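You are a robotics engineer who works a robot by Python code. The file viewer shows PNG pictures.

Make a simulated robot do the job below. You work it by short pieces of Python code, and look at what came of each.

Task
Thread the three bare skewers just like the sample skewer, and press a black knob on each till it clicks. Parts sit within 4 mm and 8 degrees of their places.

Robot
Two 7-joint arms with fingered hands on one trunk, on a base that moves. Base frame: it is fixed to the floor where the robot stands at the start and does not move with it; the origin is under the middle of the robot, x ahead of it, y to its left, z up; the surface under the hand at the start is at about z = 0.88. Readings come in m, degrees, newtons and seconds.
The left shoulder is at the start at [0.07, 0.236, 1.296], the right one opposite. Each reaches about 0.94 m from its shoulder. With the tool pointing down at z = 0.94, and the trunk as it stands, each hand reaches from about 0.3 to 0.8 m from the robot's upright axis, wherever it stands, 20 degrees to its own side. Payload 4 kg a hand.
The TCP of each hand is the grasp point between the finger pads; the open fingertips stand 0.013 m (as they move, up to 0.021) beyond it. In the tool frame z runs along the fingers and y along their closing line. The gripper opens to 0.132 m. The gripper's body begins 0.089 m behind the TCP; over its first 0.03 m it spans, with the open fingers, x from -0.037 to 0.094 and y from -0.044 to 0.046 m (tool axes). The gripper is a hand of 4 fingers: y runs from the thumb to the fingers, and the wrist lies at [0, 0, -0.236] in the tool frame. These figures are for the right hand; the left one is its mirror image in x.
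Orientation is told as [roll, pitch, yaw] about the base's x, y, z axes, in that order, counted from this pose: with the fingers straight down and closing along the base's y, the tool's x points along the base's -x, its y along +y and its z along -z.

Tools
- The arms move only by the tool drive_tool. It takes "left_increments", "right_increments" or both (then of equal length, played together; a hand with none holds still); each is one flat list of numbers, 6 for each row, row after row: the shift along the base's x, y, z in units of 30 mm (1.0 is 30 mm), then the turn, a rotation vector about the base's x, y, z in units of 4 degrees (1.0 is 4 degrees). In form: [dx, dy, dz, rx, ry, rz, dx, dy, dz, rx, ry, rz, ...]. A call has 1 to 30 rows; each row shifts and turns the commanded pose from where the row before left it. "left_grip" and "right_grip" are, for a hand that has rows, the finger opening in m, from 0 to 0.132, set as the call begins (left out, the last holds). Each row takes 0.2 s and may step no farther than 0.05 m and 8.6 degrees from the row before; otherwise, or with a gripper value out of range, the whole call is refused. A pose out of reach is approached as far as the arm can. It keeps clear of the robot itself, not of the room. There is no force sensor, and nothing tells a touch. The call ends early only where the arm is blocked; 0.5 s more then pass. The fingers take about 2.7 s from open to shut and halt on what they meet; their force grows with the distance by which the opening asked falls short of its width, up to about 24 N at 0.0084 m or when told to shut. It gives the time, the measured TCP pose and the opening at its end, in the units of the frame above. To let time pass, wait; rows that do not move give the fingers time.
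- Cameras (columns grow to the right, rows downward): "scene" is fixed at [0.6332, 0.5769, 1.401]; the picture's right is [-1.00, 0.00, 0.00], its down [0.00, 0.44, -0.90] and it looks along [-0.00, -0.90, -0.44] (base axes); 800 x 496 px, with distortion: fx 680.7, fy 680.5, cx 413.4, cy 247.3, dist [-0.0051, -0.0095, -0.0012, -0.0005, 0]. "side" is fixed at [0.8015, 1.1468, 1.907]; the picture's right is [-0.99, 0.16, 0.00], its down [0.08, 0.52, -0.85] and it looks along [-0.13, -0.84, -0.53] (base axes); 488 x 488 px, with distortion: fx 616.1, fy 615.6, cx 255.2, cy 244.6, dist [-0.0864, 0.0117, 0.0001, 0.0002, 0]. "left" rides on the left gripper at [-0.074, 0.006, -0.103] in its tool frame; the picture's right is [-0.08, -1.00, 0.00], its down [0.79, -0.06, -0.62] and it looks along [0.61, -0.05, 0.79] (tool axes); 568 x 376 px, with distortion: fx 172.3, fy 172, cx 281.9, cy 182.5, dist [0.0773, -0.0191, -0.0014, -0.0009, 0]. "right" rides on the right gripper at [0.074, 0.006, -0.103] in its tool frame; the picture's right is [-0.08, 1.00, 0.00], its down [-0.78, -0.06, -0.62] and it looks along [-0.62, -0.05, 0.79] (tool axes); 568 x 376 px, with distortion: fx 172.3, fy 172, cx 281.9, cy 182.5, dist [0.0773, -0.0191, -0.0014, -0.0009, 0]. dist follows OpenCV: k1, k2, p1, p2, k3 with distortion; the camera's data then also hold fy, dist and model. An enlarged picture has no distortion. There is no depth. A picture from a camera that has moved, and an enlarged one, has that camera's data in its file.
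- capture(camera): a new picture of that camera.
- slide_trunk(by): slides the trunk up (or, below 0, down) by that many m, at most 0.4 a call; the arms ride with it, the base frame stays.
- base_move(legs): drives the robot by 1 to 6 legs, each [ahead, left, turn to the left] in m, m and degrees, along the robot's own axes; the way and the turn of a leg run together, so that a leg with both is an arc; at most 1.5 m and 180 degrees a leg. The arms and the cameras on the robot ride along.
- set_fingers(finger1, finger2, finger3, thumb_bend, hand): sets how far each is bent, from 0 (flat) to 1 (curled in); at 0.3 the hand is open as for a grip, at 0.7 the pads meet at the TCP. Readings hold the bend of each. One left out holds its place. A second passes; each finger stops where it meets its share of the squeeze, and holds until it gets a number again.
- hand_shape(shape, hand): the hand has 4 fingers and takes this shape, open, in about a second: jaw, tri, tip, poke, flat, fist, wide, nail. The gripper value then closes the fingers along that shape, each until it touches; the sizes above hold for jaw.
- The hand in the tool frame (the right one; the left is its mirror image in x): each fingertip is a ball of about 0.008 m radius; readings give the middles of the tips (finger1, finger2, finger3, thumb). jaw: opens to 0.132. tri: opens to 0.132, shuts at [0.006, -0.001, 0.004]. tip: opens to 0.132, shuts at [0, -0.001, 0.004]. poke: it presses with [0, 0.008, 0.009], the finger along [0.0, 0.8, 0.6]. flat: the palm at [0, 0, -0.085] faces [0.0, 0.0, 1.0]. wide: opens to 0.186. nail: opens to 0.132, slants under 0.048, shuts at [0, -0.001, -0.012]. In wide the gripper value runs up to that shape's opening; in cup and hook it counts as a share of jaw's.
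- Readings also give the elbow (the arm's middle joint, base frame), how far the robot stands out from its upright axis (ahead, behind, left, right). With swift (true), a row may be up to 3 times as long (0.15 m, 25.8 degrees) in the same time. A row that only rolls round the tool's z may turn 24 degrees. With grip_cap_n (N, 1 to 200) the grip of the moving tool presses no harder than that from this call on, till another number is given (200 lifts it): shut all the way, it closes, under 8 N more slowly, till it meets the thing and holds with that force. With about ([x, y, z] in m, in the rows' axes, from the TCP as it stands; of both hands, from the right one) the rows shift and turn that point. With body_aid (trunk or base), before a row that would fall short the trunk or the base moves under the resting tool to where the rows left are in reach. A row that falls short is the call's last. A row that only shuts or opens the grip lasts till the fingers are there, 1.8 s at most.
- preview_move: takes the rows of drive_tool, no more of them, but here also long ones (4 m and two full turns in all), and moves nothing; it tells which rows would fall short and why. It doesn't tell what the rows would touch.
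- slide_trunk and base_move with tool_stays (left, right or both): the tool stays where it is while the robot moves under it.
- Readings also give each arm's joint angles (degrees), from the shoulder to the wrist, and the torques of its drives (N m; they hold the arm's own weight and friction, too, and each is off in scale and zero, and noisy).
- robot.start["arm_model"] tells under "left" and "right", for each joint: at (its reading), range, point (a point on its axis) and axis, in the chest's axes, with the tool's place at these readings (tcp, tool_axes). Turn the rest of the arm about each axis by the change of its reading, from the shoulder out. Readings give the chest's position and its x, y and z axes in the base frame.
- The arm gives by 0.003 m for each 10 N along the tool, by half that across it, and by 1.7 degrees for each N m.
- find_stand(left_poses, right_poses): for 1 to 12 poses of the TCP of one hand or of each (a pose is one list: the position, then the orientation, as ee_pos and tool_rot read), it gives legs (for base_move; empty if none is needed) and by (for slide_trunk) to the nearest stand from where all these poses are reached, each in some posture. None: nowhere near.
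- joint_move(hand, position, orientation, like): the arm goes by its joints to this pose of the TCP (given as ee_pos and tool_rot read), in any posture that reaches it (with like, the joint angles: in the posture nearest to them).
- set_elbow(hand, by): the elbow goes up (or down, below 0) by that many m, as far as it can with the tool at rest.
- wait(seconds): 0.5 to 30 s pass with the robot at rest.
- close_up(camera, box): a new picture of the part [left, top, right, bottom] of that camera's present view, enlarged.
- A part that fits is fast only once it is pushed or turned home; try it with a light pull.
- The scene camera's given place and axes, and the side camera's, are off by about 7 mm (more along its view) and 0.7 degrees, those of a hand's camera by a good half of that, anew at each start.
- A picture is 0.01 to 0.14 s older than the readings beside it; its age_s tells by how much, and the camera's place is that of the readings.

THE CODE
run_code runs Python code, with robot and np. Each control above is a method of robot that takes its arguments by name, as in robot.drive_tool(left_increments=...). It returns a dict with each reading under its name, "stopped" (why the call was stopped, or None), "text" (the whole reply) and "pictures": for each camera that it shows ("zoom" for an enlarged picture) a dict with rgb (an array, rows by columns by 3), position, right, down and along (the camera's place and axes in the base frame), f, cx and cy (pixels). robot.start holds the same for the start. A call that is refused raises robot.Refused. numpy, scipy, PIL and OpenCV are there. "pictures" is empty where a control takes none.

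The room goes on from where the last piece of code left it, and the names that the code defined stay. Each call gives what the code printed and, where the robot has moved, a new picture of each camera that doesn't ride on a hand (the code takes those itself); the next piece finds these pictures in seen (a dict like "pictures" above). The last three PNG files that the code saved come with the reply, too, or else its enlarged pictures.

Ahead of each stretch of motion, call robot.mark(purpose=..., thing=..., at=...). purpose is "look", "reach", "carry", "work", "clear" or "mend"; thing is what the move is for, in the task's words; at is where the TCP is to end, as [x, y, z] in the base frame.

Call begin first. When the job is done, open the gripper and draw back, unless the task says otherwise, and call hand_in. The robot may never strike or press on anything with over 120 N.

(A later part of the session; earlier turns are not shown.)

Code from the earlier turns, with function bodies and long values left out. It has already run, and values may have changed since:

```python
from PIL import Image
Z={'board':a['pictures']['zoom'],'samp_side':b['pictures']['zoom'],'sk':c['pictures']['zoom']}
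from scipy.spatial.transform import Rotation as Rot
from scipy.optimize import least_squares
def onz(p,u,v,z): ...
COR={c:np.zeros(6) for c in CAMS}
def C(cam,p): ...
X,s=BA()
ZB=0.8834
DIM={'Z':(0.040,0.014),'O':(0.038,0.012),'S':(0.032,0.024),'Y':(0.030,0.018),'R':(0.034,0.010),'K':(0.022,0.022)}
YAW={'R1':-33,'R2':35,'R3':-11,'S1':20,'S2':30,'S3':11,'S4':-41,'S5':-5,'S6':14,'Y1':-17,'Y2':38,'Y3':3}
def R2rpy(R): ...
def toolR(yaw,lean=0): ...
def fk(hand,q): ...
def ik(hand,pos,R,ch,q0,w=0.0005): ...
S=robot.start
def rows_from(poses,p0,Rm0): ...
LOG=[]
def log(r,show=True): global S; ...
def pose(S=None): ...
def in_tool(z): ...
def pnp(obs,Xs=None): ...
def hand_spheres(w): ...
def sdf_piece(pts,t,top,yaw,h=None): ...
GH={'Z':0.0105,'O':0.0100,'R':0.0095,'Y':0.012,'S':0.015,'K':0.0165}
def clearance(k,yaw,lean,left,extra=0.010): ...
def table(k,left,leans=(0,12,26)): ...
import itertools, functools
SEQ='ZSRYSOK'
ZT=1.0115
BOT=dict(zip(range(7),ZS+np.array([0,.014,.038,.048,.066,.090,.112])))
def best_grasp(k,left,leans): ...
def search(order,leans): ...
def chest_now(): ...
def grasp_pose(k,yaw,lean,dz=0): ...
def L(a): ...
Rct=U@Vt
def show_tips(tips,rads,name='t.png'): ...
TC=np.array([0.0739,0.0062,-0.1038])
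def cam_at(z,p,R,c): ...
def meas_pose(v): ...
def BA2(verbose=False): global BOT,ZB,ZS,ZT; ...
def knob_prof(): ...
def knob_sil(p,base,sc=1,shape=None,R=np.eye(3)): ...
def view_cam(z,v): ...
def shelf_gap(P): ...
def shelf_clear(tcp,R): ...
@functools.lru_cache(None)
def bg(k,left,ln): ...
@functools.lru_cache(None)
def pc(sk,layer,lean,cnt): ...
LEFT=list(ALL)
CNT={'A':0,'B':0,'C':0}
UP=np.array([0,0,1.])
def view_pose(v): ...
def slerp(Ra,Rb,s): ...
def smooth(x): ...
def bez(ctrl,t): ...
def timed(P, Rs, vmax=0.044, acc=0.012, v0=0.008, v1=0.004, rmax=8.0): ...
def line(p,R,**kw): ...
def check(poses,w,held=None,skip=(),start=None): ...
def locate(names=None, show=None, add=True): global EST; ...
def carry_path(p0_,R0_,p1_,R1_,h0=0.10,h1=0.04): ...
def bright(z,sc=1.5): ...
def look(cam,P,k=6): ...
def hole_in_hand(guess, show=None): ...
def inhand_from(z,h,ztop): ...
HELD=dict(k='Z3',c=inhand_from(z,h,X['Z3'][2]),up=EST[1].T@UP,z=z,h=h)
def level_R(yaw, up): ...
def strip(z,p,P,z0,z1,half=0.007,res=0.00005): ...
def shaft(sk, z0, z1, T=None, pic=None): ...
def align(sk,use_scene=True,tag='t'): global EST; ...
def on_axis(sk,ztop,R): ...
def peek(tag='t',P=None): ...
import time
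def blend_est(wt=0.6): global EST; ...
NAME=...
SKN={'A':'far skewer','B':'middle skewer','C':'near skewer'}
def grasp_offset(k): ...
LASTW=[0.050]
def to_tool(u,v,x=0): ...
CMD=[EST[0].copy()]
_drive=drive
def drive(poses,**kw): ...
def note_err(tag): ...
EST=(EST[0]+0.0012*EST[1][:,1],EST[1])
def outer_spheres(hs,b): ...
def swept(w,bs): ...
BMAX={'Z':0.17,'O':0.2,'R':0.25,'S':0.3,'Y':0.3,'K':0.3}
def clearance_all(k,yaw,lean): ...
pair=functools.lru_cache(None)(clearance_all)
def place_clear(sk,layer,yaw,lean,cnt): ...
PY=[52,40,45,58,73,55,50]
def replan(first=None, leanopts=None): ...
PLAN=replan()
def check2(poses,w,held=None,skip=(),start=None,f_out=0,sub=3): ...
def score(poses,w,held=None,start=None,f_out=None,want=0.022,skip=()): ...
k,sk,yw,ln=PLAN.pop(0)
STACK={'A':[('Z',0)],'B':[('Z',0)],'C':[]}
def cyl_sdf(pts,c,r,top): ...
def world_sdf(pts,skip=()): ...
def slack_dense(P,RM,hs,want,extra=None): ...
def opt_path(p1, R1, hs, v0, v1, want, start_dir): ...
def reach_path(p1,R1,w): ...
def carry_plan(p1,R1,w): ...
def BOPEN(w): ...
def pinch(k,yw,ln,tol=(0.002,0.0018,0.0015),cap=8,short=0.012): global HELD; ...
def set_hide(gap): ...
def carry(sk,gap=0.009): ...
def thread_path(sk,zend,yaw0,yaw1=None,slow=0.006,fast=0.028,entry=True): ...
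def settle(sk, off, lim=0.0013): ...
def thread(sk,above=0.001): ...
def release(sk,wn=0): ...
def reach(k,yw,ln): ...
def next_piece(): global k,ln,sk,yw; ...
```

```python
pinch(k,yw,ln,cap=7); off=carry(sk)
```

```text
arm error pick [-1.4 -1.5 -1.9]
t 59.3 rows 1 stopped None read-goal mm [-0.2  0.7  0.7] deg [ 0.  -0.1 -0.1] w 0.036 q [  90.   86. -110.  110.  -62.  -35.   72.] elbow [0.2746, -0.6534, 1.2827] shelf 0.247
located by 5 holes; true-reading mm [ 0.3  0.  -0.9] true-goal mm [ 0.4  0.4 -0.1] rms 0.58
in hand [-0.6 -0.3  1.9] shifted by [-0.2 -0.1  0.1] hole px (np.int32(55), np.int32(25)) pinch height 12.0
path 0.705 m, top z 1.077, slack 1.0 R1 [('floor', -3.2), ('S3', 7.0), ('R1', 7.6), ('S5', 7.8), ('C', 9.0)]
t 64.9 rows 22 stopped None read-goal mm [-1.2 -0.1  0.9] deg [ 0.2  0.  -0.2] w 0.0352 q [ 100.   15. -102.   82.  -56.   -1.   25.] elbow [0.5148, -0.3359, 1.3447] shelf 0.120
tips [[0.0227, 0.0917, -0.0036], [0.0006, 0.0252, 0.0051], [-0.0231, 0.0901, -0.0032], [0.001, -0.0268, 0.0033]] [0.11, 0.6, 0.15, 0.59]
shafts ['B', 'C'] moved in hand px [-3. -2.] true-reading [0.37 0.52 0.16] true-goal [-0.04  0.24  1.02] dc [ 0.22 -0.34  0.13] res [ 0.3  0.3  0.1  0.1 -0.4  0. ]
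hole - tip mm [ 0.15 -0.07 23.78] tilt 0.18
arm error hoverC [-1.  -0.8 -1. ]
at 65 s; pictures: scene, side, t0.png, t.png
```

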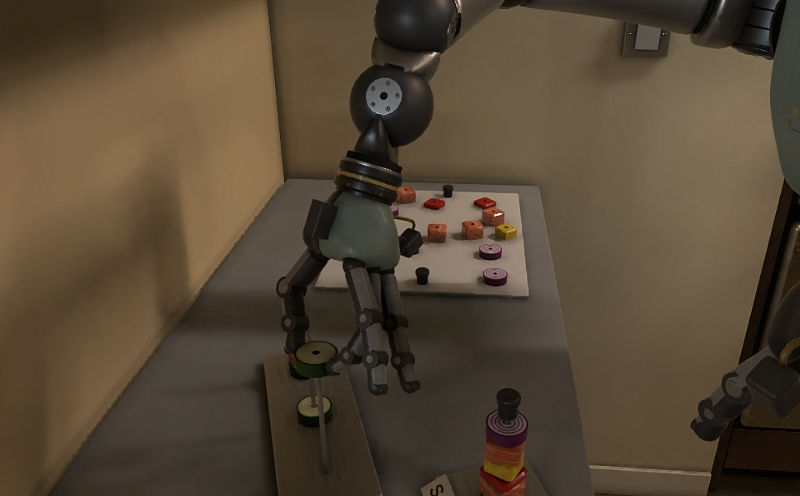

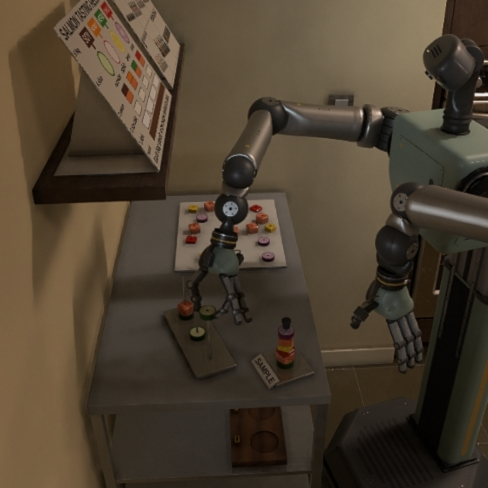

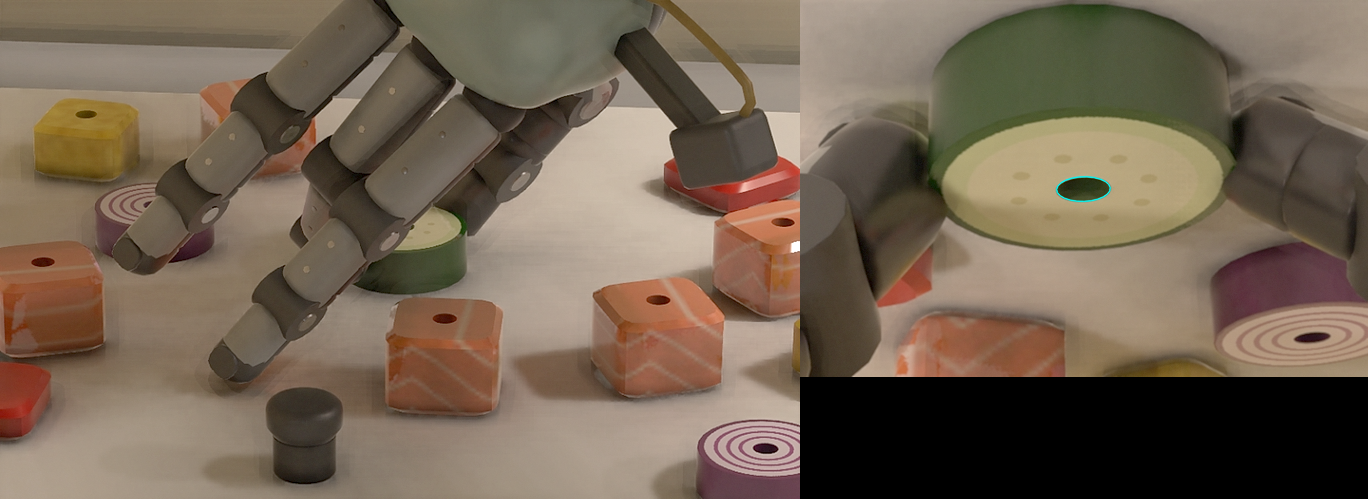

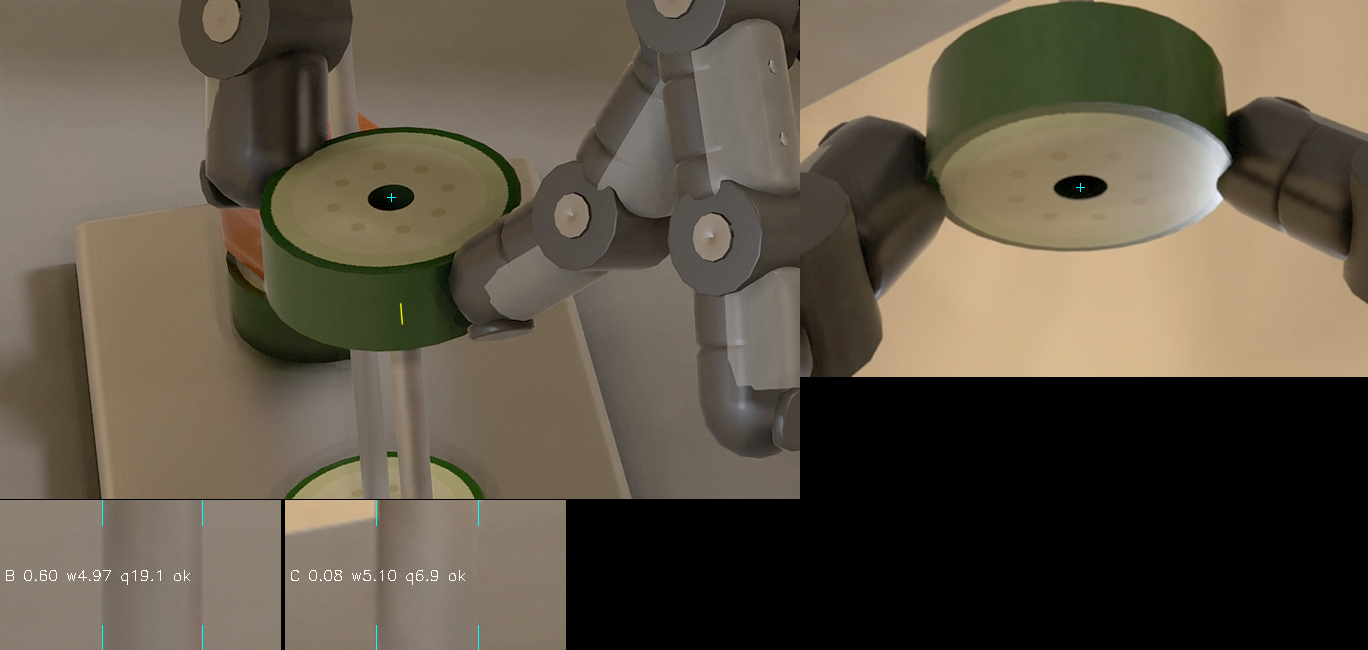

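```python
ps=C('side',Z['side']); lab=[onz(ps,u/2,v/2,zz) for (u,v),zz in [((516,800),0.882),((597,921),0.882),((556,768),0.895),((640,893),0.895)]]; print(np.round(lab,3))
pth=thread_path('C',BOT[0]+0.015,52); p,R=pth[-1]
tips=[p+R@np.array(t) for t in [S['right_fingertips'][0],S['right_fingertips'][2],(0.023,0.103,-0.013),(-0.023,0.103,-0.013)]]; print(np.round(tips,3))
a,b=lab[0][:2],lab[1][:2]; nrm=np.array([(b-a)[1],-(b-a)[0]]); nrm/=np.linalg.norm(nrm); dd=[(t[:2]-a)@nrm for t in tips]; print(np.round(dd,3))
if min(dd)>0.013: thread('C',0.0012)
```

```text
[[0.627 0.061 0.882]
 [0.6   0.157 0.882]
 [0.603 0.054 0.895]
 [0.577 0.154 0.895]]
[[0.637 0.086 0.9  ]
 [0.663 0.117 0.922]
 [0.625 0.089 0.908]
 [0.65  0.121 0.93 ]]
[0.017 0.05  0.006 0.039]
at 65 s; pictures: none, as the robot has not moved
```

```python
thread('C',0.0012)
```

```text
[('C', 8.0), ('B', 21.6), ('Bs', 27.0), ('K1', 38.0)]
t 67.8 rows 13 stopped None read-goal mm [ 0.1  1.3 -0.7] deg [ 0.2  0.  -0.2] w 0.0352 q [  88.   13. -108.   76.  -44.   -7.   19.] elbow [0.5178, -0.322, 1.2718] shelf 0.196
at 68 s; pictures: scene, side, t2.png
```

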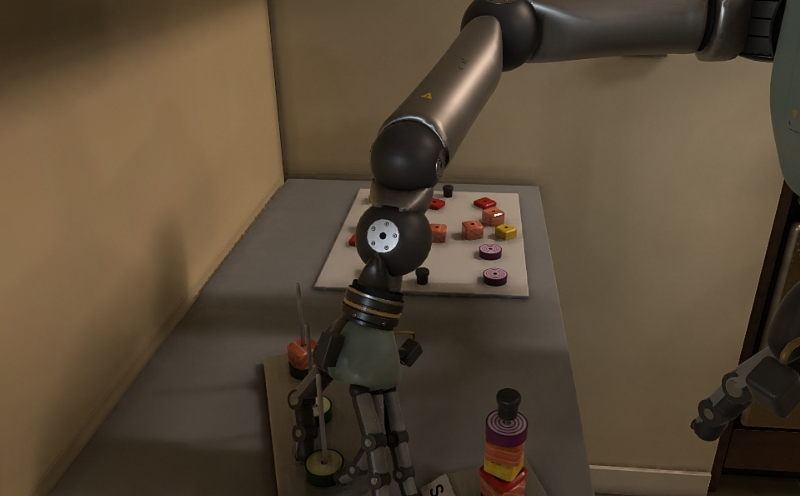

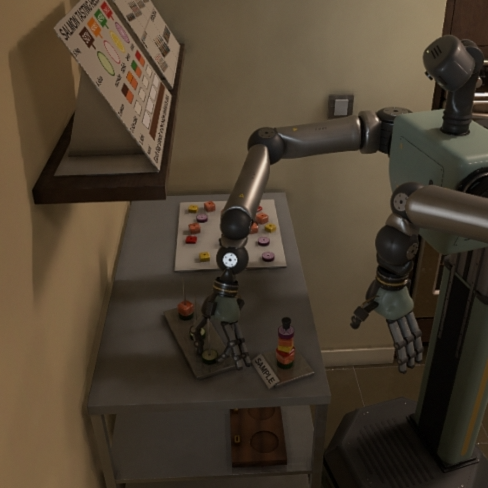

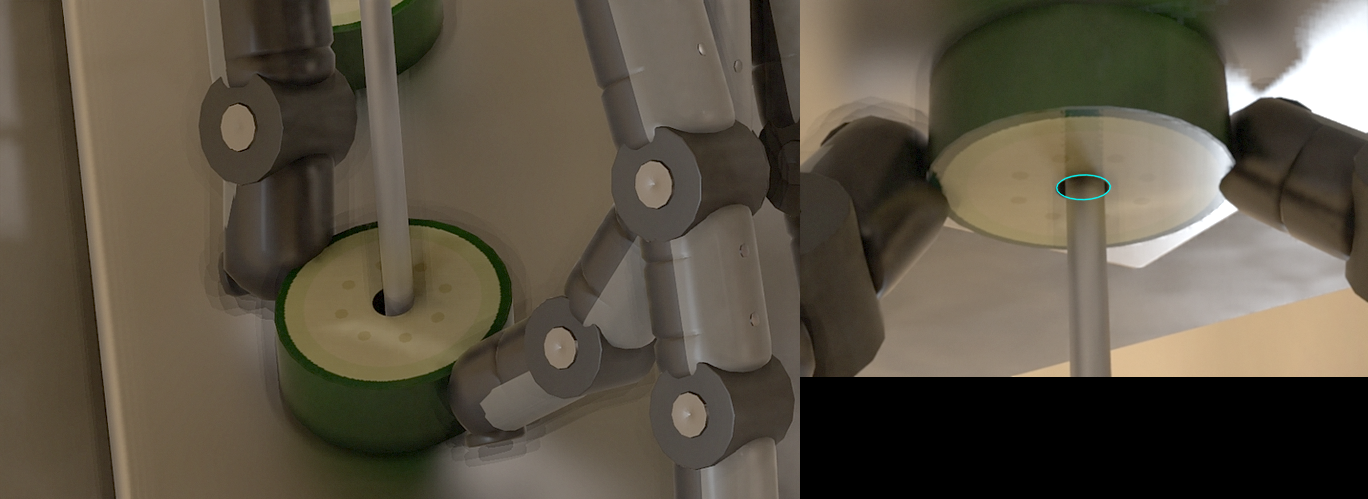

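```python
BMAX.update(Z=0.17,O=0.19,R=0.23,S=0.26,Y=0.28,K=0.36); GH['R']=0.0105; GH['O']=0.011
pair=functools.lru_cache(None)(clearance_all)
CNT['C']+=1; PLAN=replan(); CNT['C']-=1
```

```text
('R2', 'A', -55, 17, 8, 14)
('Y3', 'A', 3, 22, 26, 20)
('S3', 'B', 11, 22, 6, 7)
('R3', 'B', -11, 12, 50, 13)
('S1', 'A', 20, 22, 6, 17)
('O2', 'A', 60, 22, 15, 21)
('S6', 'C', 14, 26, 20, 14)
('Y2', 'B', -52, 14, 19, 19)
('S2', 'B', 30, 14, 50, 22)
('R1', 'C', 57, 6, 45, 15)
('Y1', 'C', 73, 8, 19, 21)
('S5', 'C', 85, 8, 33, 22)
('O1', 'B', 20, 14, 49, 20)
('O3', 'C', 20, 8, 50, 25)
('K1', 'B', 20, 12, 42, 17)
('K3', 'C', 20, 6, 50, 17)
('K2', 'A', 20, 17, 50, 8)
at 68 s; pictures: none, as the robot has not moved
```

```python
next_piece()
```

```text
t 69.3 rows 1 stopped None read-goal mm [-0.3  1.4 -0.8] deg [ 0.2  0.1 -0. ] w 0.05 q [  88.   13. -108.   76.  -44.   -7.   19.] elbow [0.5178, -0.322, 1.2718] shelf 0.197
NEXT R2 A -55 17
path 0.785 m, top z 0.979, slack -5.4 B [('floor', 1.0), ('Cs', 4.3), ('R2', 6.8), ('C', 6.9), ('B', 14.6)]
Traceback (most recent call last):
  File "code50", line 16, in next_piece
    release(sk,DIM[PLAN[0][0][0]][0]+0.010); k,sk,yw,ln=PLAN.pop(0); print('NEXT',k,sk,yw,ln); reach(k,yw,ln)
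                                                                                               ~~~~~^^^^^^^^^
  File "code50", line 8, in reach
    ps=reach_path(pg,Rg,w)
  File "code47", line 58, in reach_path
    P,Rs=opt_path(p1,R1,swept(w,[0,BOPEN(w)]),0.010,0.030,0.02,sd); return timed(P,Rs,acc=0.009,v0=0.006,v1=0.002)
         ~~~~~~~~^^^^^^^^^^^^^^^^^^^^^^^^^^^^^^^^^^^^^^^^^^^^^^^^^
  File "code47", line 54, in opt_path
    assert out[j].min()>-0.0025
           ^^^^^^^^^^^^^^^^^^^^
AssertionError
at 69 s; pictures: scene, side, t3.png
```

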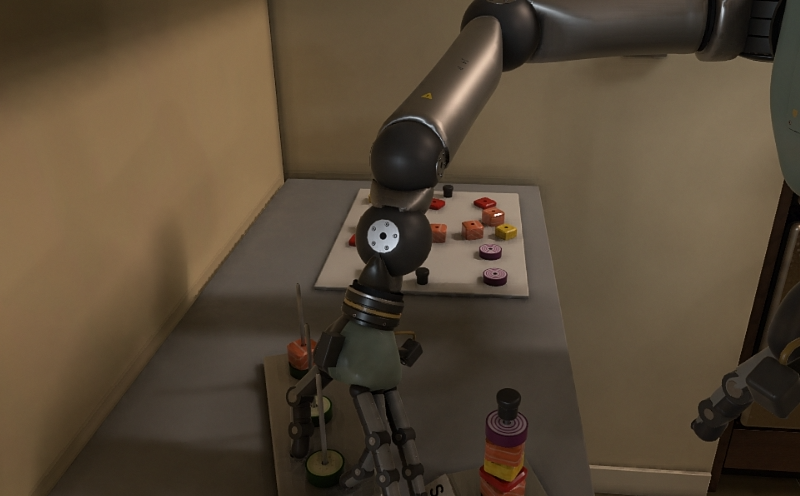

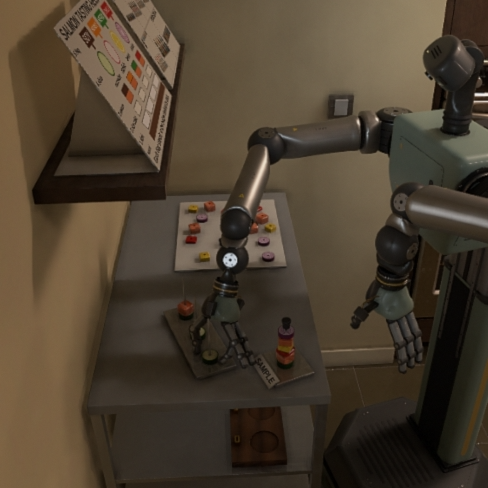

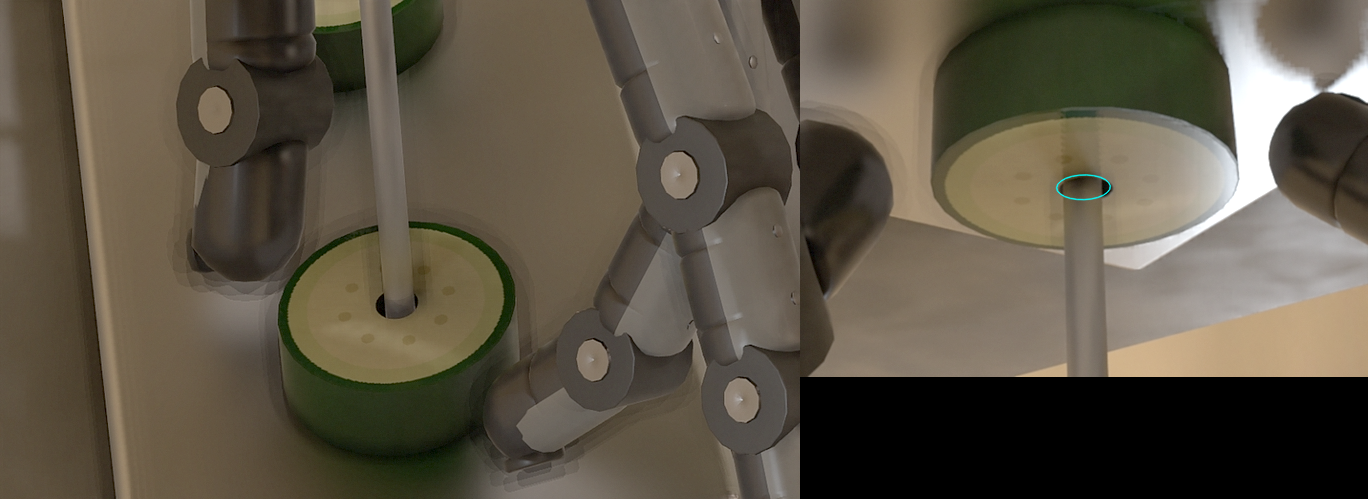

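```python
def opt_path(p1,R1,hs,v0,v1,want,start_dir):
    p0_,R0_=EST; a=p0_+start_dir*v0; b=p1+UP*v1; rv=Rot.from_matrix(R1@R0_.T).as_rotvec()
    def build(x,n):
        t=np.linspace(0,1,n); c1=a+start_dir*(0.015+abs(x[0])); c5=b+UP*(0.012+abs(x[1]))
        base=[c1+(c5-c1)*f for f in (0.1,0.5,0.9)]
        P=bez([a,c1,base[0]+x[2:5],base[1]+x[5:8],base[2]+x[8:11],c5,b],t)
        s_=np.r_[0,np.cumsum(np.linalg.norm(np.diff(P,axis=0),axis=1))]; Lt=s_[-1]; s_/=Lt
        lo=np.clip(0.08+x[11]*4,0.02,0.6); hi=np.clip(0.92+x[12]*4,lo+0.3,0.985); xs=np.clip((s_-lo)/(hi-lo),0,1); xs=0.4*smooth(xs)+0.6*xs
        m=max(2,n//12); P=np.vstack([p0_+(a-p0_)*np.linspace(0,1,m,endpoint=False)[:,None],P,b+(p1-b)*np.linspace(0,1,m+1)[1:,None]]); xs=np.r_[np.zeros(m),xs,np.ones(m)]
        RM=Rot.from_rotvec(xs[:,None]*rv).as_matrix()@R0_
        rot_len=np.degrees(np.linalg.norm(rv))/8*0.044
        return P,RM,Lt+max(0,rot_len-(hi-lo)*Lt)*0.5
    def cost(x):
        P,RM,Lt=build(x,60); out,_=slack_dense(P,RM,hs,want)
        D=np.diff(P,axis=0); D/=np.linalg.norm(D,axis=1,keepdims=True)+1e-9; bend=(np.diff(D,axis=0)**2).sum()
        return Lt+0.18*bend+40*sum(max(0,-d.min()) for d in out.values())+2*sum(np.maximum(0,-d).sum() for d in out.values())
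    allbest=None
    for seed,mu in enumerate([[0.02,0.02,-0.06,0,0.04,-0.04,0,0.03,0,0,0.03,0,0.],[0.0,0.02,-0.16,0.03,0.03,-0.05,0,0.03,-0.03,0,0.03,0.03,0.],[0.09,0.02,-0.03,0.02,0.10,-0.04,0,0.03,0,0,0.03,0.02,0.]]):
        rng=np.random.default_rng(seed); mu=np.array(mu); sg=np.array([.015,.015]+[.04]*9+[.03,.02]); best=(cost(mu),mu)
        for it in range(14):
            Xs=mu+sg*rng.standard_normal((30,13)); Xs[0]=best[1]; cs=np.array([cost(x) for x in Xs]); o=np.argsort(cs)[:7]
            if cs[o[0]]<best[0]: best=(cs[o[0]],Xs[o[0]].copy())
            sg=0.55*sg+0.45*np.sqrt(((Xs[o]-mu)**2).mean(0)); mu=Xs[o].mean(0)
        if allbest is None or best[0]<allbest[0]: allbest=best
        P,RM,Lt=build(allbest[1],160); out,res=slack_dense(P,RM,hs,want); j=min(out,key=lambda j:out[j].min())
        if out[j].min()>-0.002: break
    print('path %.3f m, top z %.3f, slack %.1f %s'%(Lt,P[:,2].max(),out[j].min()*1000,j),[(j,round(float(d.min())*1000,1)) for j,d in sorted(res.items(),key=lambda e:e[1].min())[:5]])
    assert out[j].min()>-0.004
    return P,list(RM)
def blend_est(wt=0.6):
    global EST
    if BL[0]==len(LOG): return
    BL[0]=len(LOG); pic=robot.capture(camera='right')['pictures']['right']; pm,Rm_=meas_pose(dict(S=LOG[-1],obs=[],pic=pic))
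    EST=(EST[0]*(1-wt)+pm*wt,slerp(EST[1],Rm_,0.8))
BL=[len(LOG)]
print('arm error now',(EST[0]-CMD[0])*1000)
reach(k,yw,ln)
```

```text
arm error now [-0.60063352 -0.1986353  -1.75146361]
path 0.834 m, top z 1.024, slack -1.7 B [('floor', 1.0), ('Cs', 4.3), ('R2', 6.8), ('C', 6.9), ('B', 17.2)]
Traceback (most recent call last):
  File "code56", line 38, in <module>
    reach(k,yw,ln)
    ~~~~~^^^^^^^^^
  File "code50", line 10, in reach
    drive(ps)
    ~~~~~^^^^
  File "code42", line 5, in drive
    CMD[0]=CMD[0]+(poses[-1][0]-EST[0]); return _drive(poses,**kw)
                                                ~~~~~~^^^^^^^^^^^^
  File "code31", line 60, in drive
    assert 'every row is in reach' in pv,pv
           ^^^^^^^^^^^^^^^^^^^^^^^^^^^^^
AssertionError: right hand would fall short: row 19, 20, 21, 22 (row 19: joint 3, 5 at its end (1 is at the shoulder); short by 0.006 m and 0.0 degrees; another posture of the arm reaches the last pose; with body_aid the robot looks for a place from which the rows are in reach)
right fingertips at the last pose, as now bent (base frame): [[0.559, -0.589, 0.904], [0.518, -0.649, 0.897], [0.585, -0.623, 0.92], [0.463, -0.687, 0.899]]
at 69 s; pictures: scene, side
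```

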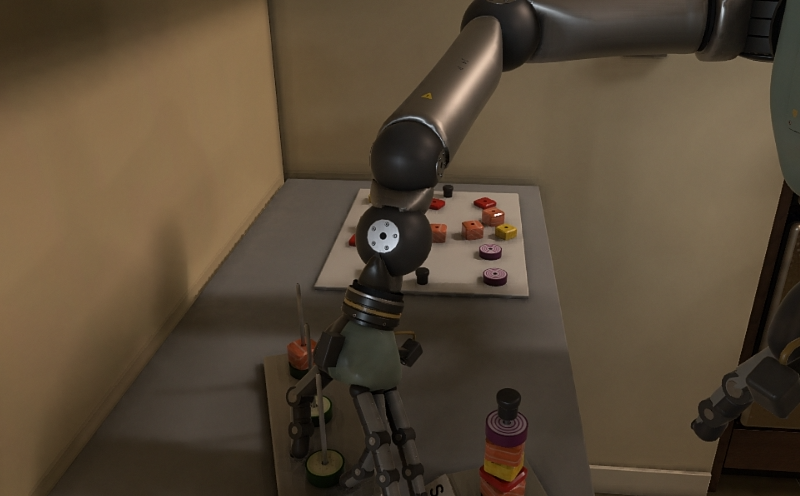

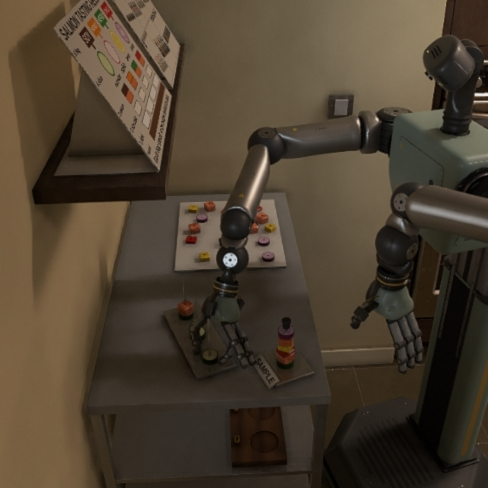

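```python
CMD[0]=CMD[0]-(grasp_pose(k,yw,ln)[0]-EST[0])
def drive(poses,**kw):
    d=poses[-1][0]-EST[0]; r=_drive(poses,**kw); CMD[0]=CMD[0]+d; return r
def clr(k,y,l): 
    pr={j:v for j,v in pair(k,y,l).items() if j in LEFT}; j=min(pr,key=pr.get); return round(pr[j]*1000),j
for kk in ('R1','R2','R3'): print(kk,[(y,l,clr(kk,y,l)) for y in (YAW[kk]-90,YAW[kk],YAW[kk]+90) if -70<y<95 for l in (12,17,22)])
def quick(p1,R1,zmid,xoff=-0.08):
    p0_,R0_=EST; t=np.linspace(0,1,100)
    P=bez([p0_,p0_+[-0.01,-0.01,0.05],p0_+[-0.15,-0.05,0.08],np.r_[(p0_+p1)[:2]/2+[xoff,0],zmid],np.r_[p1[:2],zmid],p1+UP*0.06,p1],t)
    s_=np.r_[0,np.cumsum(np.linalg.norm(np.diff(P,axis=0),axis=1))]; s_/=s_[-1]
    return timed(P,[slerp(R0_,R1,x) for x in np.clip((s_-0.2)/0.7,0,1)])
for y in (-55,35):
    for zmid in (0.95,1.0):
        for xo in (-0.08,0.05):
            ps=quick(*grasp_pose('R2',y,17),zmid,xo); print(y,zmid,xo,robot.preview_move(right_increments=rows_from(ps,*EST))['text'].split('\n')[0][:150])
```

```text
R1 [(-33, 12, (0, 'K1')), (-33, 17, (0, 'K1')), (-33, 22, (1, 'K1')), (57, 12, (-6, 'S1')), (57, 17, (-5, 'S1')), (57, 22, (-4, 'S1'))]
R2 [(-55, 12, (7, 'R1')), (-55, 17, (8, 'R1')), (-55, 22, (10, 'R1')), (35, 12, (-3, 'S2')), (35, 17, (-3, 'S2')), (35, 22, (-2, 'S2'))]
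R3 [(-11, 12, (-10, 'S3')), (-11, 17, (-10, 'S3')), (-11, 22, (-9, 'S3')), (79, 12, (-9, 'K2')), (79, 17, (-7, 'K2')), (79, 22, (-6, 'K2'))]
-55 0.95 -0.08 every row is in reach
-55 0.95 0.05 every row is in reach
-55 1.0 -0.08 every row is in reach
-55 1.0 0.05 every row is in reach
35 0.95 -0.08 every row is in reach
35 0.95 0.05 every row is in reach
35 1.0 -0.08 every row is in reach
35 1.0 0.05 every row is in reach
at 69 s; pictures: scene, side
```

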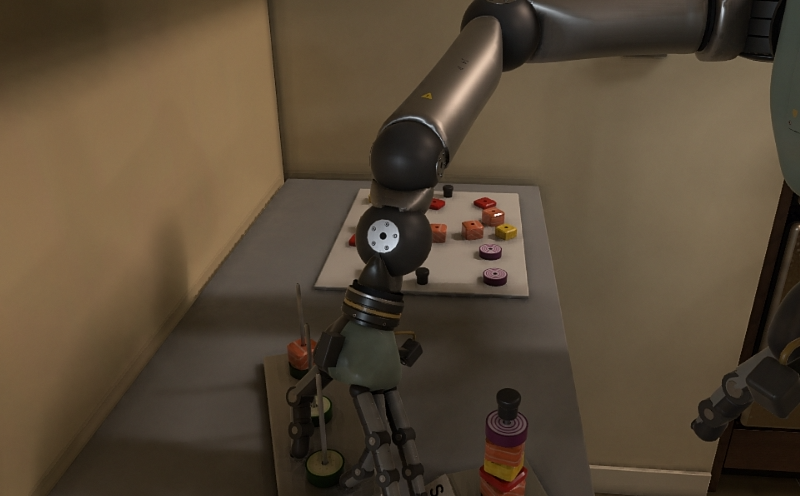

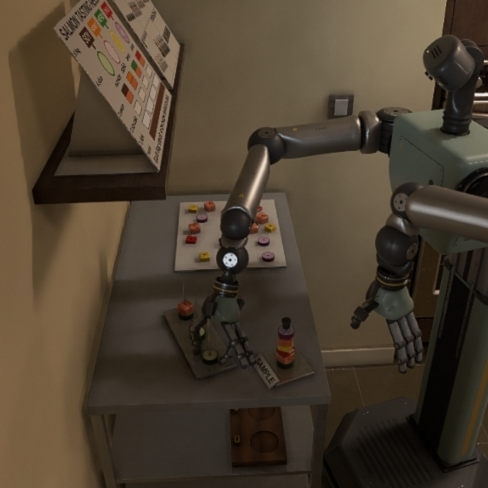

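```python
_sd=slack_dense
def slack_dense(P,RM,hs,want):
    out,res=_sd(P,RM,hs,want)
    zmax=ZB+0.075+np.maximum(0,P[:,1]+0.48)*0.7+np.maximum(0,P[:,0]-0.60)*0.6
    out['low']=np.minimum(zmax-P[:,2],0.01)*0.1
    return out,res
def rough_back(p0_,R0_,sk,ln,ly):
    R1=toolR(min(PY[ly],55),ln); p1=np.r_[X[sk][:2],ZT+0.025]; t=np.linspace(0,1,13)[1:]
    P=bez([p0_,p0_+UP*0.09,np.r_[(p0_+p1)[:2]/2,1.0],p1+[-0.02,-0.05,0.04],p1],t)
    return [(p,slerp(R0_,R1,x)) for p,x in zip(P,np.clip((t-0.2)/0.7,0,1))]
def reach(k,yw,ln):
    blend_est(); pg,Rg=grasp_pose(k,yw,ln); w=LASTW[0]; assert w>=DIM[k[0]][0]+0.0085
    ps=reach_path(pg,Rg,w)
    sub=[ps[int(round(i))] for i in np.linspace(0,len(ps)-1,min(18,len(ps)))]
    pv=robot.preview_move(right_increments=rows_from(sub+rough_back(pg,Rg,sk,ln,CNT[sk]),*EST))['text'].split('\n')[0]; print('there and back:',pv); assert 'every row' in pv
    robot.mark(purpose='reach',thing=NAME[k[0]],at=L(pg))
    drive(ps)
    rp=locate(); print('piece from pinch (along, across, height) mm',(grasp_offset(k)*1000).round(1))
    z=look('right',X[k]-UP*0.005,3); a=bright(look('scene',X[k]),1); b=bright(z,1)
    im=np.zeros((499,1368,3),np.uint8); im[:499,:800]=a; im[:b.shape[0],800:800+b.shape[1]]=b; Image.fromarray(im).save('t.png')
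reach(k,yw,ln)
```

```text
path 0.790 m, top z 0.970, slack -5.8 B [('floor', 1.0), ('Cs', 4.3), ('R2', 6.8), ('C', 6.9), ('B', 14.2)]
Traceback (most recent call last):
  File "code58", line 22, in <module>
    reach(k,yw,ln)
    ~~~~~^^^^^^^^^
  File "code58", line 14, in reach
    ps=reach_path(pg,Rg,w)
  File "code47", line 58, in reach_path
    P,Rs=opt_path(p1,R1,swept(w,[0,BOPEN(w)]),0.010,0.030,0.02,sd); return timed(P,Rs,acc=0.009,v0=0.006,v1=0.002)
         ~~~~~~~~^^^^^^^^^^^^^^^^^^^^^^^^^^^^^^^^^^^^^^^^^^^^^^^^^
  File "code56", line 29, in opt_path
    assert out[j].min()>-0.004
           ^^^^^^^^^^^^^^^^^^^
AssertionError
at 69 s; pictures: none, as the robot has not moved
```

```python
def reach_path(p1,R1,w):
    back=EST[1][:,0].copy(); back[2]=0; back/=np.linalg.norm(back); sd=UP+0.25*back+np.array([-0.12,0.03,0]); sd/=np.linalg.norm(sd)
    P,Rs=opt_path(p1,R1,swept(w,[0,BOPEN(w)]),0.010,0.030,0.017,sd); return timed(P,Rs,acc=0.009,v0=0.006,v1=0.002)
reach(k,yw,ln)
```

```text
path 0.810 m, top z 1.000, slack -1.2 B [('floor', 1.0), ('Cs', 4.1), ('R2', 6.8), ('C', 6.9), ('B', 15.8)]
there and back: right hand would fall short: row 22, 29, 30 (row 22: joint 5 at its end (1 is at the shoulder); short by 0.039 m and 7.0 degrees; another posture of the arm reaches the last pose; with body_aid the robot looks for a place from which the rows are in reach)
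Traceback (most recent call last):
  File "code59", line 5, in <module>
    reach(k,yw,ln)
    ~~~~~^^^^^^^^^
  File "code58", line 16, in reach
    pv=robot.preview_move(right_increments=rows_from(sub+rough_back(pg,Rg,sk,ln,CNT[sk]),*EST))['text'].split('\n')[0]; print('there and back:',pv); assert 'every row' in pv
                                                                                                                                                            ^^^^^^^^^^^^^^^^^
AssertionError
at 69 s; pictures: scene, side
```

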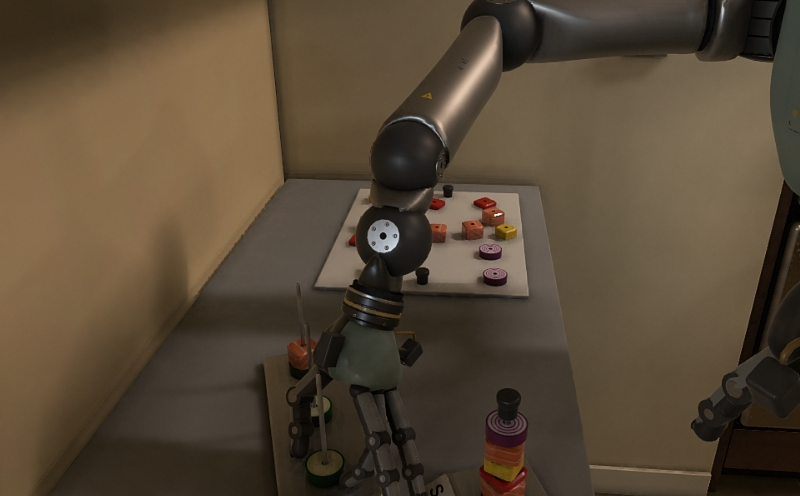

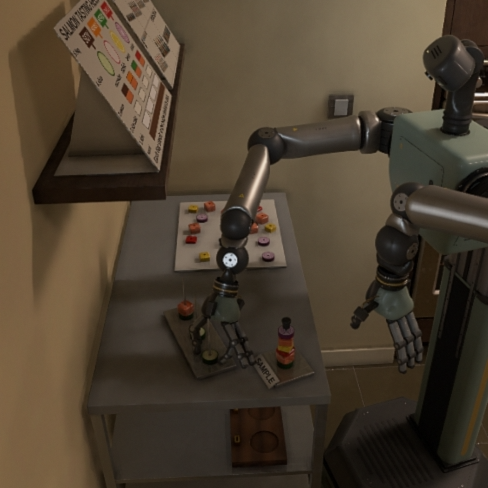

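```python
def ik_level(pos,R,ch,q0):
    # posture with joint 1 at 90 degrees (elbow level with the shoulder), limits ignored
    pc=ch[1].T@(pos-ch[0]); Rc=ch[1].T@R
    def f(q):
        p,Rr,_=fk('right',np.r_[90,q]); return np.r_[(p-pc)*100,Rot.from_matrix(Rr@Rc.T).as_rotvec()*20]
    s=least_squares(f,q0[1:]); return np.r_[90,s.x],np.linalg.norm(s.fun)
c=chest_now(); TT=[(k,yw,ln)]+[(e[0],e[2],e[3]) for e in PLAN]
for kk,y,l in TT:
    row=[]
    for dz in (0,0.06,0.10):
        ch=(c[0]+UP*dz,c[1]); o_=[]
        for h in (0,0.07):
            q,e=ik_level(*grasp_pose(kk,y,l,h),ch,np.array([90,70,-105,100,-60,-10,40-y])); o_.append('%d/%d/%d%s'%(q[1],q[3],q[4],'!' if e>0.01 else ''))
        row.append(' '.join(o_))
    print(kk,y,l,' | '.join(row))
for s_,y,l,z in [('A',45,17,1.05),('A',55,22,1.05),('B',55,14,1.05),('C',45,6,1.05),('C',45,6,0.945),('C',58,8,0.955),('C',50,6,1.02),('C',40,26,0.925)]:
    row=[]
    for dz in (0,0.06,0.10):
        q,e,pts=ik('right',np.r_[X[s_][:2],z],toolR(y,l),(c[0]+UP*dz,c[1]),np.array([95,20,-100,60,-60,10,0.])); row.append('%s%s j5z %.3f'%(q[:6].round().astype(int),'!' if e>0.01 else '',pts[4][2]))
    print(s_,y,l,z,' | '.join(row))
```

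```text
R2 -55 17 101/109/-68 103/112/-81 | 97/105/-55 101/110/-70 | 93/101/-46 99/107/-62
Y3 3 22 64/103/-55 66/106/-69 | 60/98/-43 64/103/-57 | 55/94/-35 62/101/-49
S3 11 22 76/85/-50 78/87/-63 | 71/81/-38 76/85/-52 | 67/77/-28 74/83/-44
R3 -11 12 60/78/-64 62/79/-77 | 56/74/-52 61/78/-66 | 52/71/-42 59/76/-58
S1 20 22 85/71/-51 88/72/-66 | 81/68/-36 86/72/-53 | 76/65/-23 83/70/-44
O2 60 22 98/120/-53 100/124/-65 | 93/114/-42 98/121/-55 | 88/110/-33 96/117/-48
S6 14 26 106/122/-45 109/127/-58 | 101/117/-32 107/123/-47 | 96/113/-22 104/120/-38
Y2 -52 14 92/128/-77 94/133/-90 | 88/123/-63 92/129/-79 | 84/118/-54 90/126/-70
S2 30 14 106/113/-62 108/116/-74 | 102/108/-50 107/113/-64 | 98/105/-42 105/111/-56
R1 57 6 80/72/-71 82/72/-85 | 77/69/-58 81/72/-73 | 72/67/-47 79/71/-65
Y1 73 8 47/25/-48 42/10/-65 | 48/35/1! 47/23/-52 | 48/41/2! 48/31/-31
S5 85 8 77/93/-72 78/95/-85 | 74/90/-61 77/93/-74 | 70/86/-52 76/91/-67
O1 20 14 74/70/-59 76/71/-73 | 70/68/-46 75/71/-61 | 65/65/-34 73/69/-53
O3 20 8 73/129/-70 75/134/-83 | 69/123/-57 74/130/-72 | 65/119/-47 71/126/-64
K1 20 12 92/76/-64 93/77/-78 | 88/74/-51 92/77/-66 | 84/71/-41 90/75/-58
K3 20 6 60/105/-72 61/107/-84 | 57/101/-60 60/105/-73 | 53/98/-52 59/103/-66
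K2 20 17 78/105/-58 80/108/-71 | 75/101/-46 79/106/-60 | 71/98/-37 77/104/-52
A 45 17 1.05 [101  26 -99  73 -72   8] j5z 1.350 | [  95   26 -100   73  -67    4] j5z 1.351 | [  92   26 -102   71  -63    2] j5z 1.351
A 55 22 1.05 [100  31 -98  77 -66   9] j5z 1.341 | [  95   31 -100   76  -61    6] j5z 1.341 | [  91   30 -102   75  -57    4] j5z 1.342
B 55 14 1.05 [ 101   13 -100   64  -74   12] j5z 1.353 | [  96   13 -102   64  -69    9] j5z 1.354 | [  92   12 -103   63  -66    7] j5z 1.355
C 45 6 1.05 [ 103  -14 -115   33  -79   29] j5z 1.352 | [  97  -13 -112   34  -76   22] j5z 1.357 | [  93  -14 -114   32  -72   21] j5z 1.357
C 45 6 0.945 [  92  -14 -114   32  -72   21] j5z 1.252 | [  87  -17 -124   28  -64   26] j5z 1.249 | [  84  -20 -135   25  -55   33] j5z 1.244
C 58 8 0.955 [  94  -10 -111   39  -71   19] j5z 1.262 | [  88  -12 -115   34  -65   19] j5z 1.262 | [  84  -15 -123   29  -59   24] j5z 1.260
C 50 6 1.02 [ 100  -14 -114   34  -76   27] j5z 1.324 | [  94  -14 -115   33  -72   23] j5z 1.326 | [  91  -15 -118   31  -68   24] j5z 1.326
C 40 26 0.925 [ 86  10 -99  73 -57 -14] j5z 1.210 | [  80    9 -101   68  -51  -16] j5z 1.209 | [  76    7 -102   63  -47  -16] j5z 1.208
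at 69 s; pictures: none, as the robot has not moved
```

```python
res,_=check2([(EST[0]+UP*0.02*i,EST[1]) for i in (1,2,3)],0.05,f_out=0.03); print([(j,round(float(d.min())*1000,1)) for j,d in sorted(res.items(),key=lambda e:e[1].min())[:4]])
robot.mark(purpose='clear',thing='zucchini slice on the near skewer (rise with the trunk for wrist room)',at=L(EST[0]+UP*0.06))
r=log(robot.slide_trunk(by=0.06)); print(r['chest position'])
EST=(EST[0]+UP*0.06,EST[1]); CMD[0]=CMD[0]+UP*0.06; print((pose()[0]-EST[0])*1000)
blend_est(0.85)
def reach_plan(k,yw,ln):
    blend_est(); pg,Rg=grasp_pose(k,yw,ln); w=LASTW[0]; assert w>=DIM[k[0]][0]+0.0085
    ps=reach_path(pg,Rg,w)
    sub=[ps[int(round(i))] for i in np.linspace(0,len(ps)-1,min(18,len(ps)))]
    pv=robot.preview_move(right_increments=rows_from(sub+rough_back(pg,Rg,sk,ln,CNT[sk]),*EST))['text'].split('\n')[0]; print('there and back:',pv)
    return ps,'every row' in pv
def reach_go(k,ps):
    robot.mark(purpose='reach',thing=NAME[k[0]],at=L(ps[-1][0]))
    drive(ps)
    rp=locate(); print('piece from pinch (along, across, height) mm',(grasp_offset(k)*1000).round(1))
    z=look('right',X[k]-UP*0.005,3); a=bright(look('scene',X[k]),1); b=bright(z,1)
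    im=np.zeros((499,1368,3),np.uint8); im[:499,:800]=a; im[:b.shape[0],800:800+b.shape[1]]=b; Image.fromarray(im).save('t.png')
def reach(k,yw,ln):
    global PS
    PS,ok=reach_plan(k,yw,ln)
    if ok: reach_go(k,PS)
reach(k,yw,ln)
```

```text
[('Cs', 5.7), ('C', 12.4), ('B', 19.6), ('Bs', 28.7)]
t 70.6 stopped None pos [0.7219, 0.0475, 0.9659] rot [0.2, -29.0, 51.9] w 0.0492 q [88.2, 12.8, -108.2, 76.1, -44.0, -7.3, 19.1] elbow [0.5203, -0.321, 1.3288] tips [[0.0233, 0.1017, -0.0114], [0.0008, 0.0316, 0.005], [-0.0235, 0.1019, -0.0126], [-0.0007, -0.0334, 0.0041]]
[0.0713, -0.0965, 1.3537]
[-1.19116546  0.53035146 -1.47450949]
path 0.780 m, top z 1.012, slack 0.0 low [('floor', 1.0), ('R2', 6.8), ('B', 18.8), ('C', 19.1), ('R1', 20.3)]
there and back: every row is in reach
t 75.9 rows 24 stopped None read-goal mm [-1.1 -1.6  1.4] deg [0.1 0.1 0.2] w 0.0489 q [  89.   98. -117.  106.  -57.  -23.   67.] elbow [0.198, -0.6668, 1.335] shelf 0.282
located by 2 holes; true-reading mm [ 0.5 -0.7 -0.2] true-goal mm [-0.2 -2.6  1.1] rms 0.65
piece from pinch (along, across, height) mm [ 1.7 -2.  11.6]
at 76 s; pictures: scene, side, t.png
```

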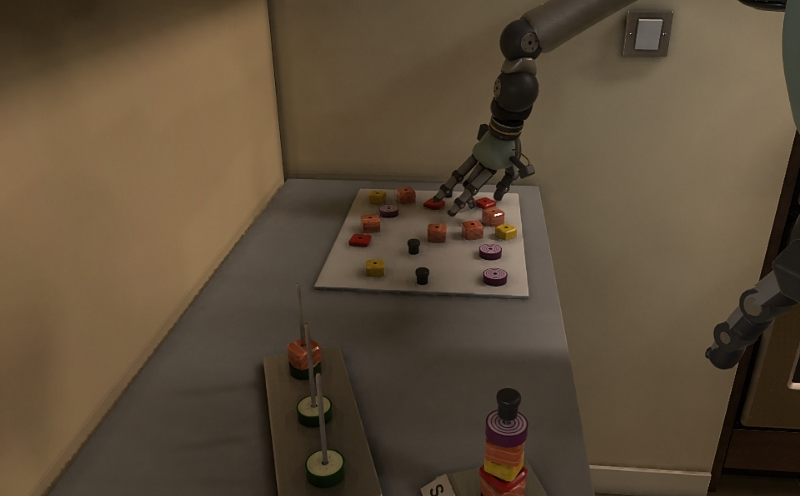

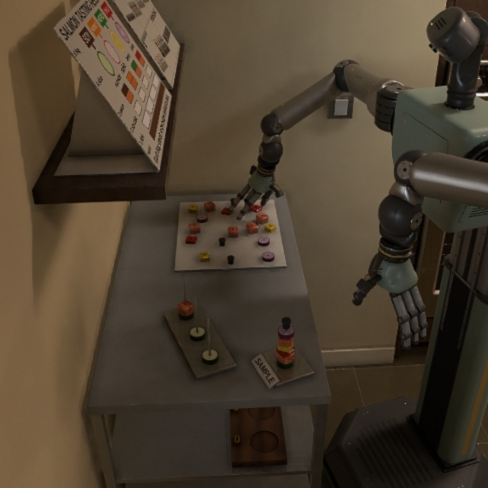

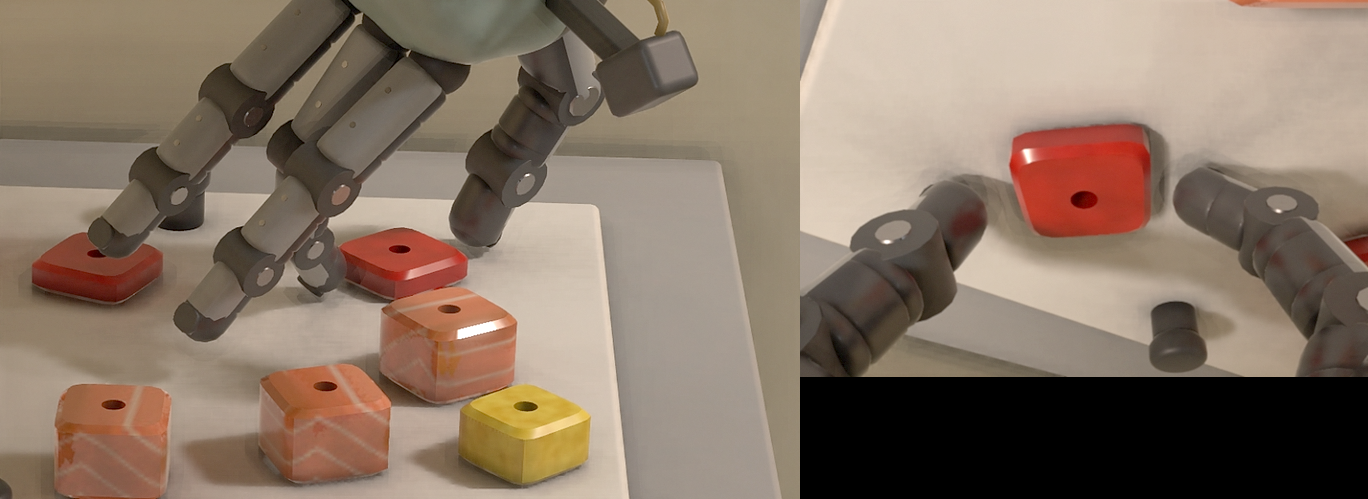

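```python
pinch(k,yw,ln,tol=(0.0025,0.0025,0.0015),cap=7); print(S['right_fingertips'])
```

```text
arm error pick [-1.2 -2.4 -1.5]
t 76.6 rows 1 stopped None read-goal mm [-1.4  0.8  0.5] deg [-0.1  0.1 -0.1] w 0.0339 q [  89.   98. -117.  106.  -57.  -23.   67.] elbow [0.198, -0.6668, 1.335] shelf 0.282
located by 1 holes; true-reading mm [ 0.3 -0.8  0.2] true-goal mm [-0.8 -0.3  0.5] rms 0.60
in hand [ 2.2 -1.3  5.5] shifted by [-0.1 -2.6  0. ] hole px (np.int32(54), np.int32(35)) pinch height 12.1
[[0.0233, 0.1017, -0.0114], [0.0, 0.0239, 0.0055], [-0.0235, 0.1019, -0.0126], [-0.0001, -0.0266, 0.0037]]
at 77 s; pictures: scene, side, t0.png
```

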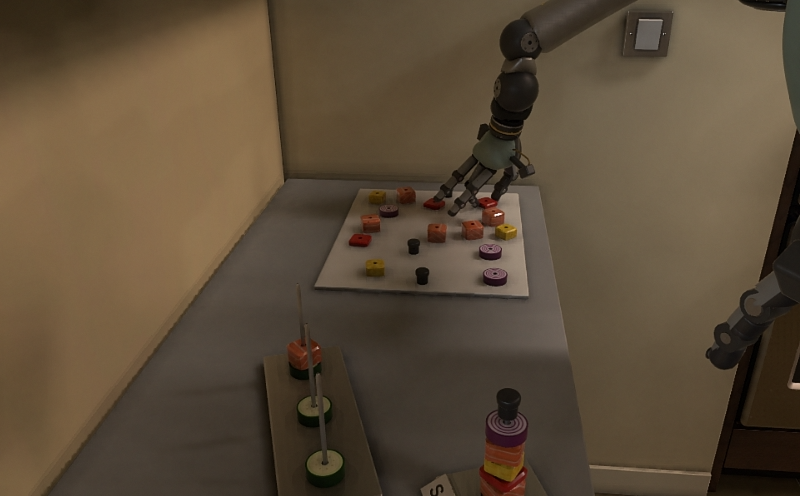

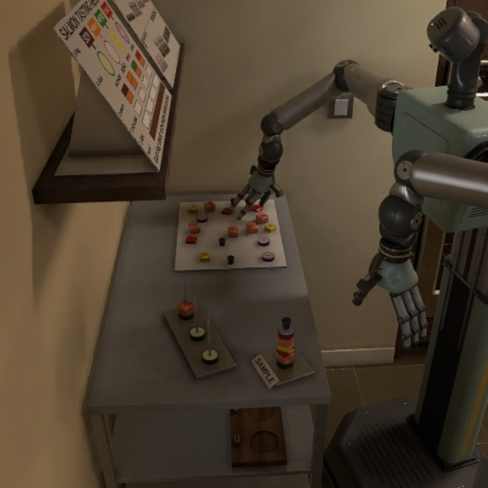

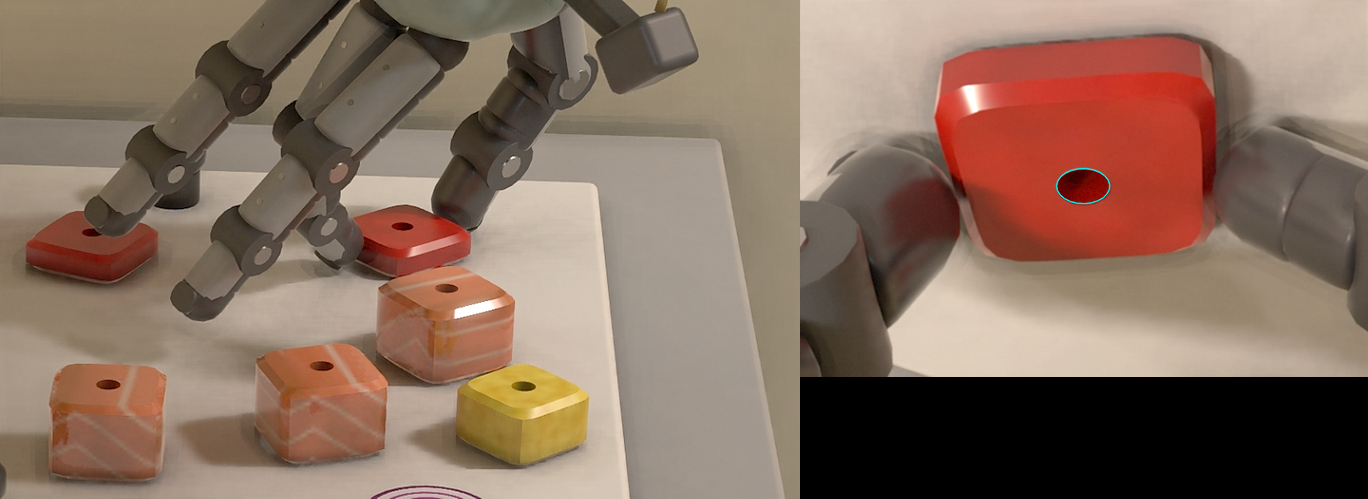

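```python
r=log(robot.wait(seconds=0.5)); print(r['right_bend'],r['right_joint torques'])
z=look('right',X['R2']-UP*0.003,5); Image.fromarray(bright(z,2.2)).save('t.png')
z=look('scene',X['R2']); Image.fromarray(bright(z,4)[600:1400,1000:2200]).save('t2.png')
```

```text
t 77.1 stopped None pos [0.4903, -0.6683, 0.9031] rot [-0.4, -16.9, -54.6] w 0.0319 q [89.2, 97.8, -116.9, 105.7, -56.9, -22.9, 67.3] elbow [0.198, -0.6707, 1.3354] tips [[0.0225, 0.0933, -0.005], [0.0001, 0.0219, 0.0055], [-0.0233, 0.0959, -0.0055], [0.0004, -0.0259, 0.0024]]
[0.1, 0.62, 0.09, 0.6] [5.05, 1.22, 4.13, -0.8, 0.45, 0.29, -0.16]
at 77 s; pictures: scene, side, t.png, t2.png
```

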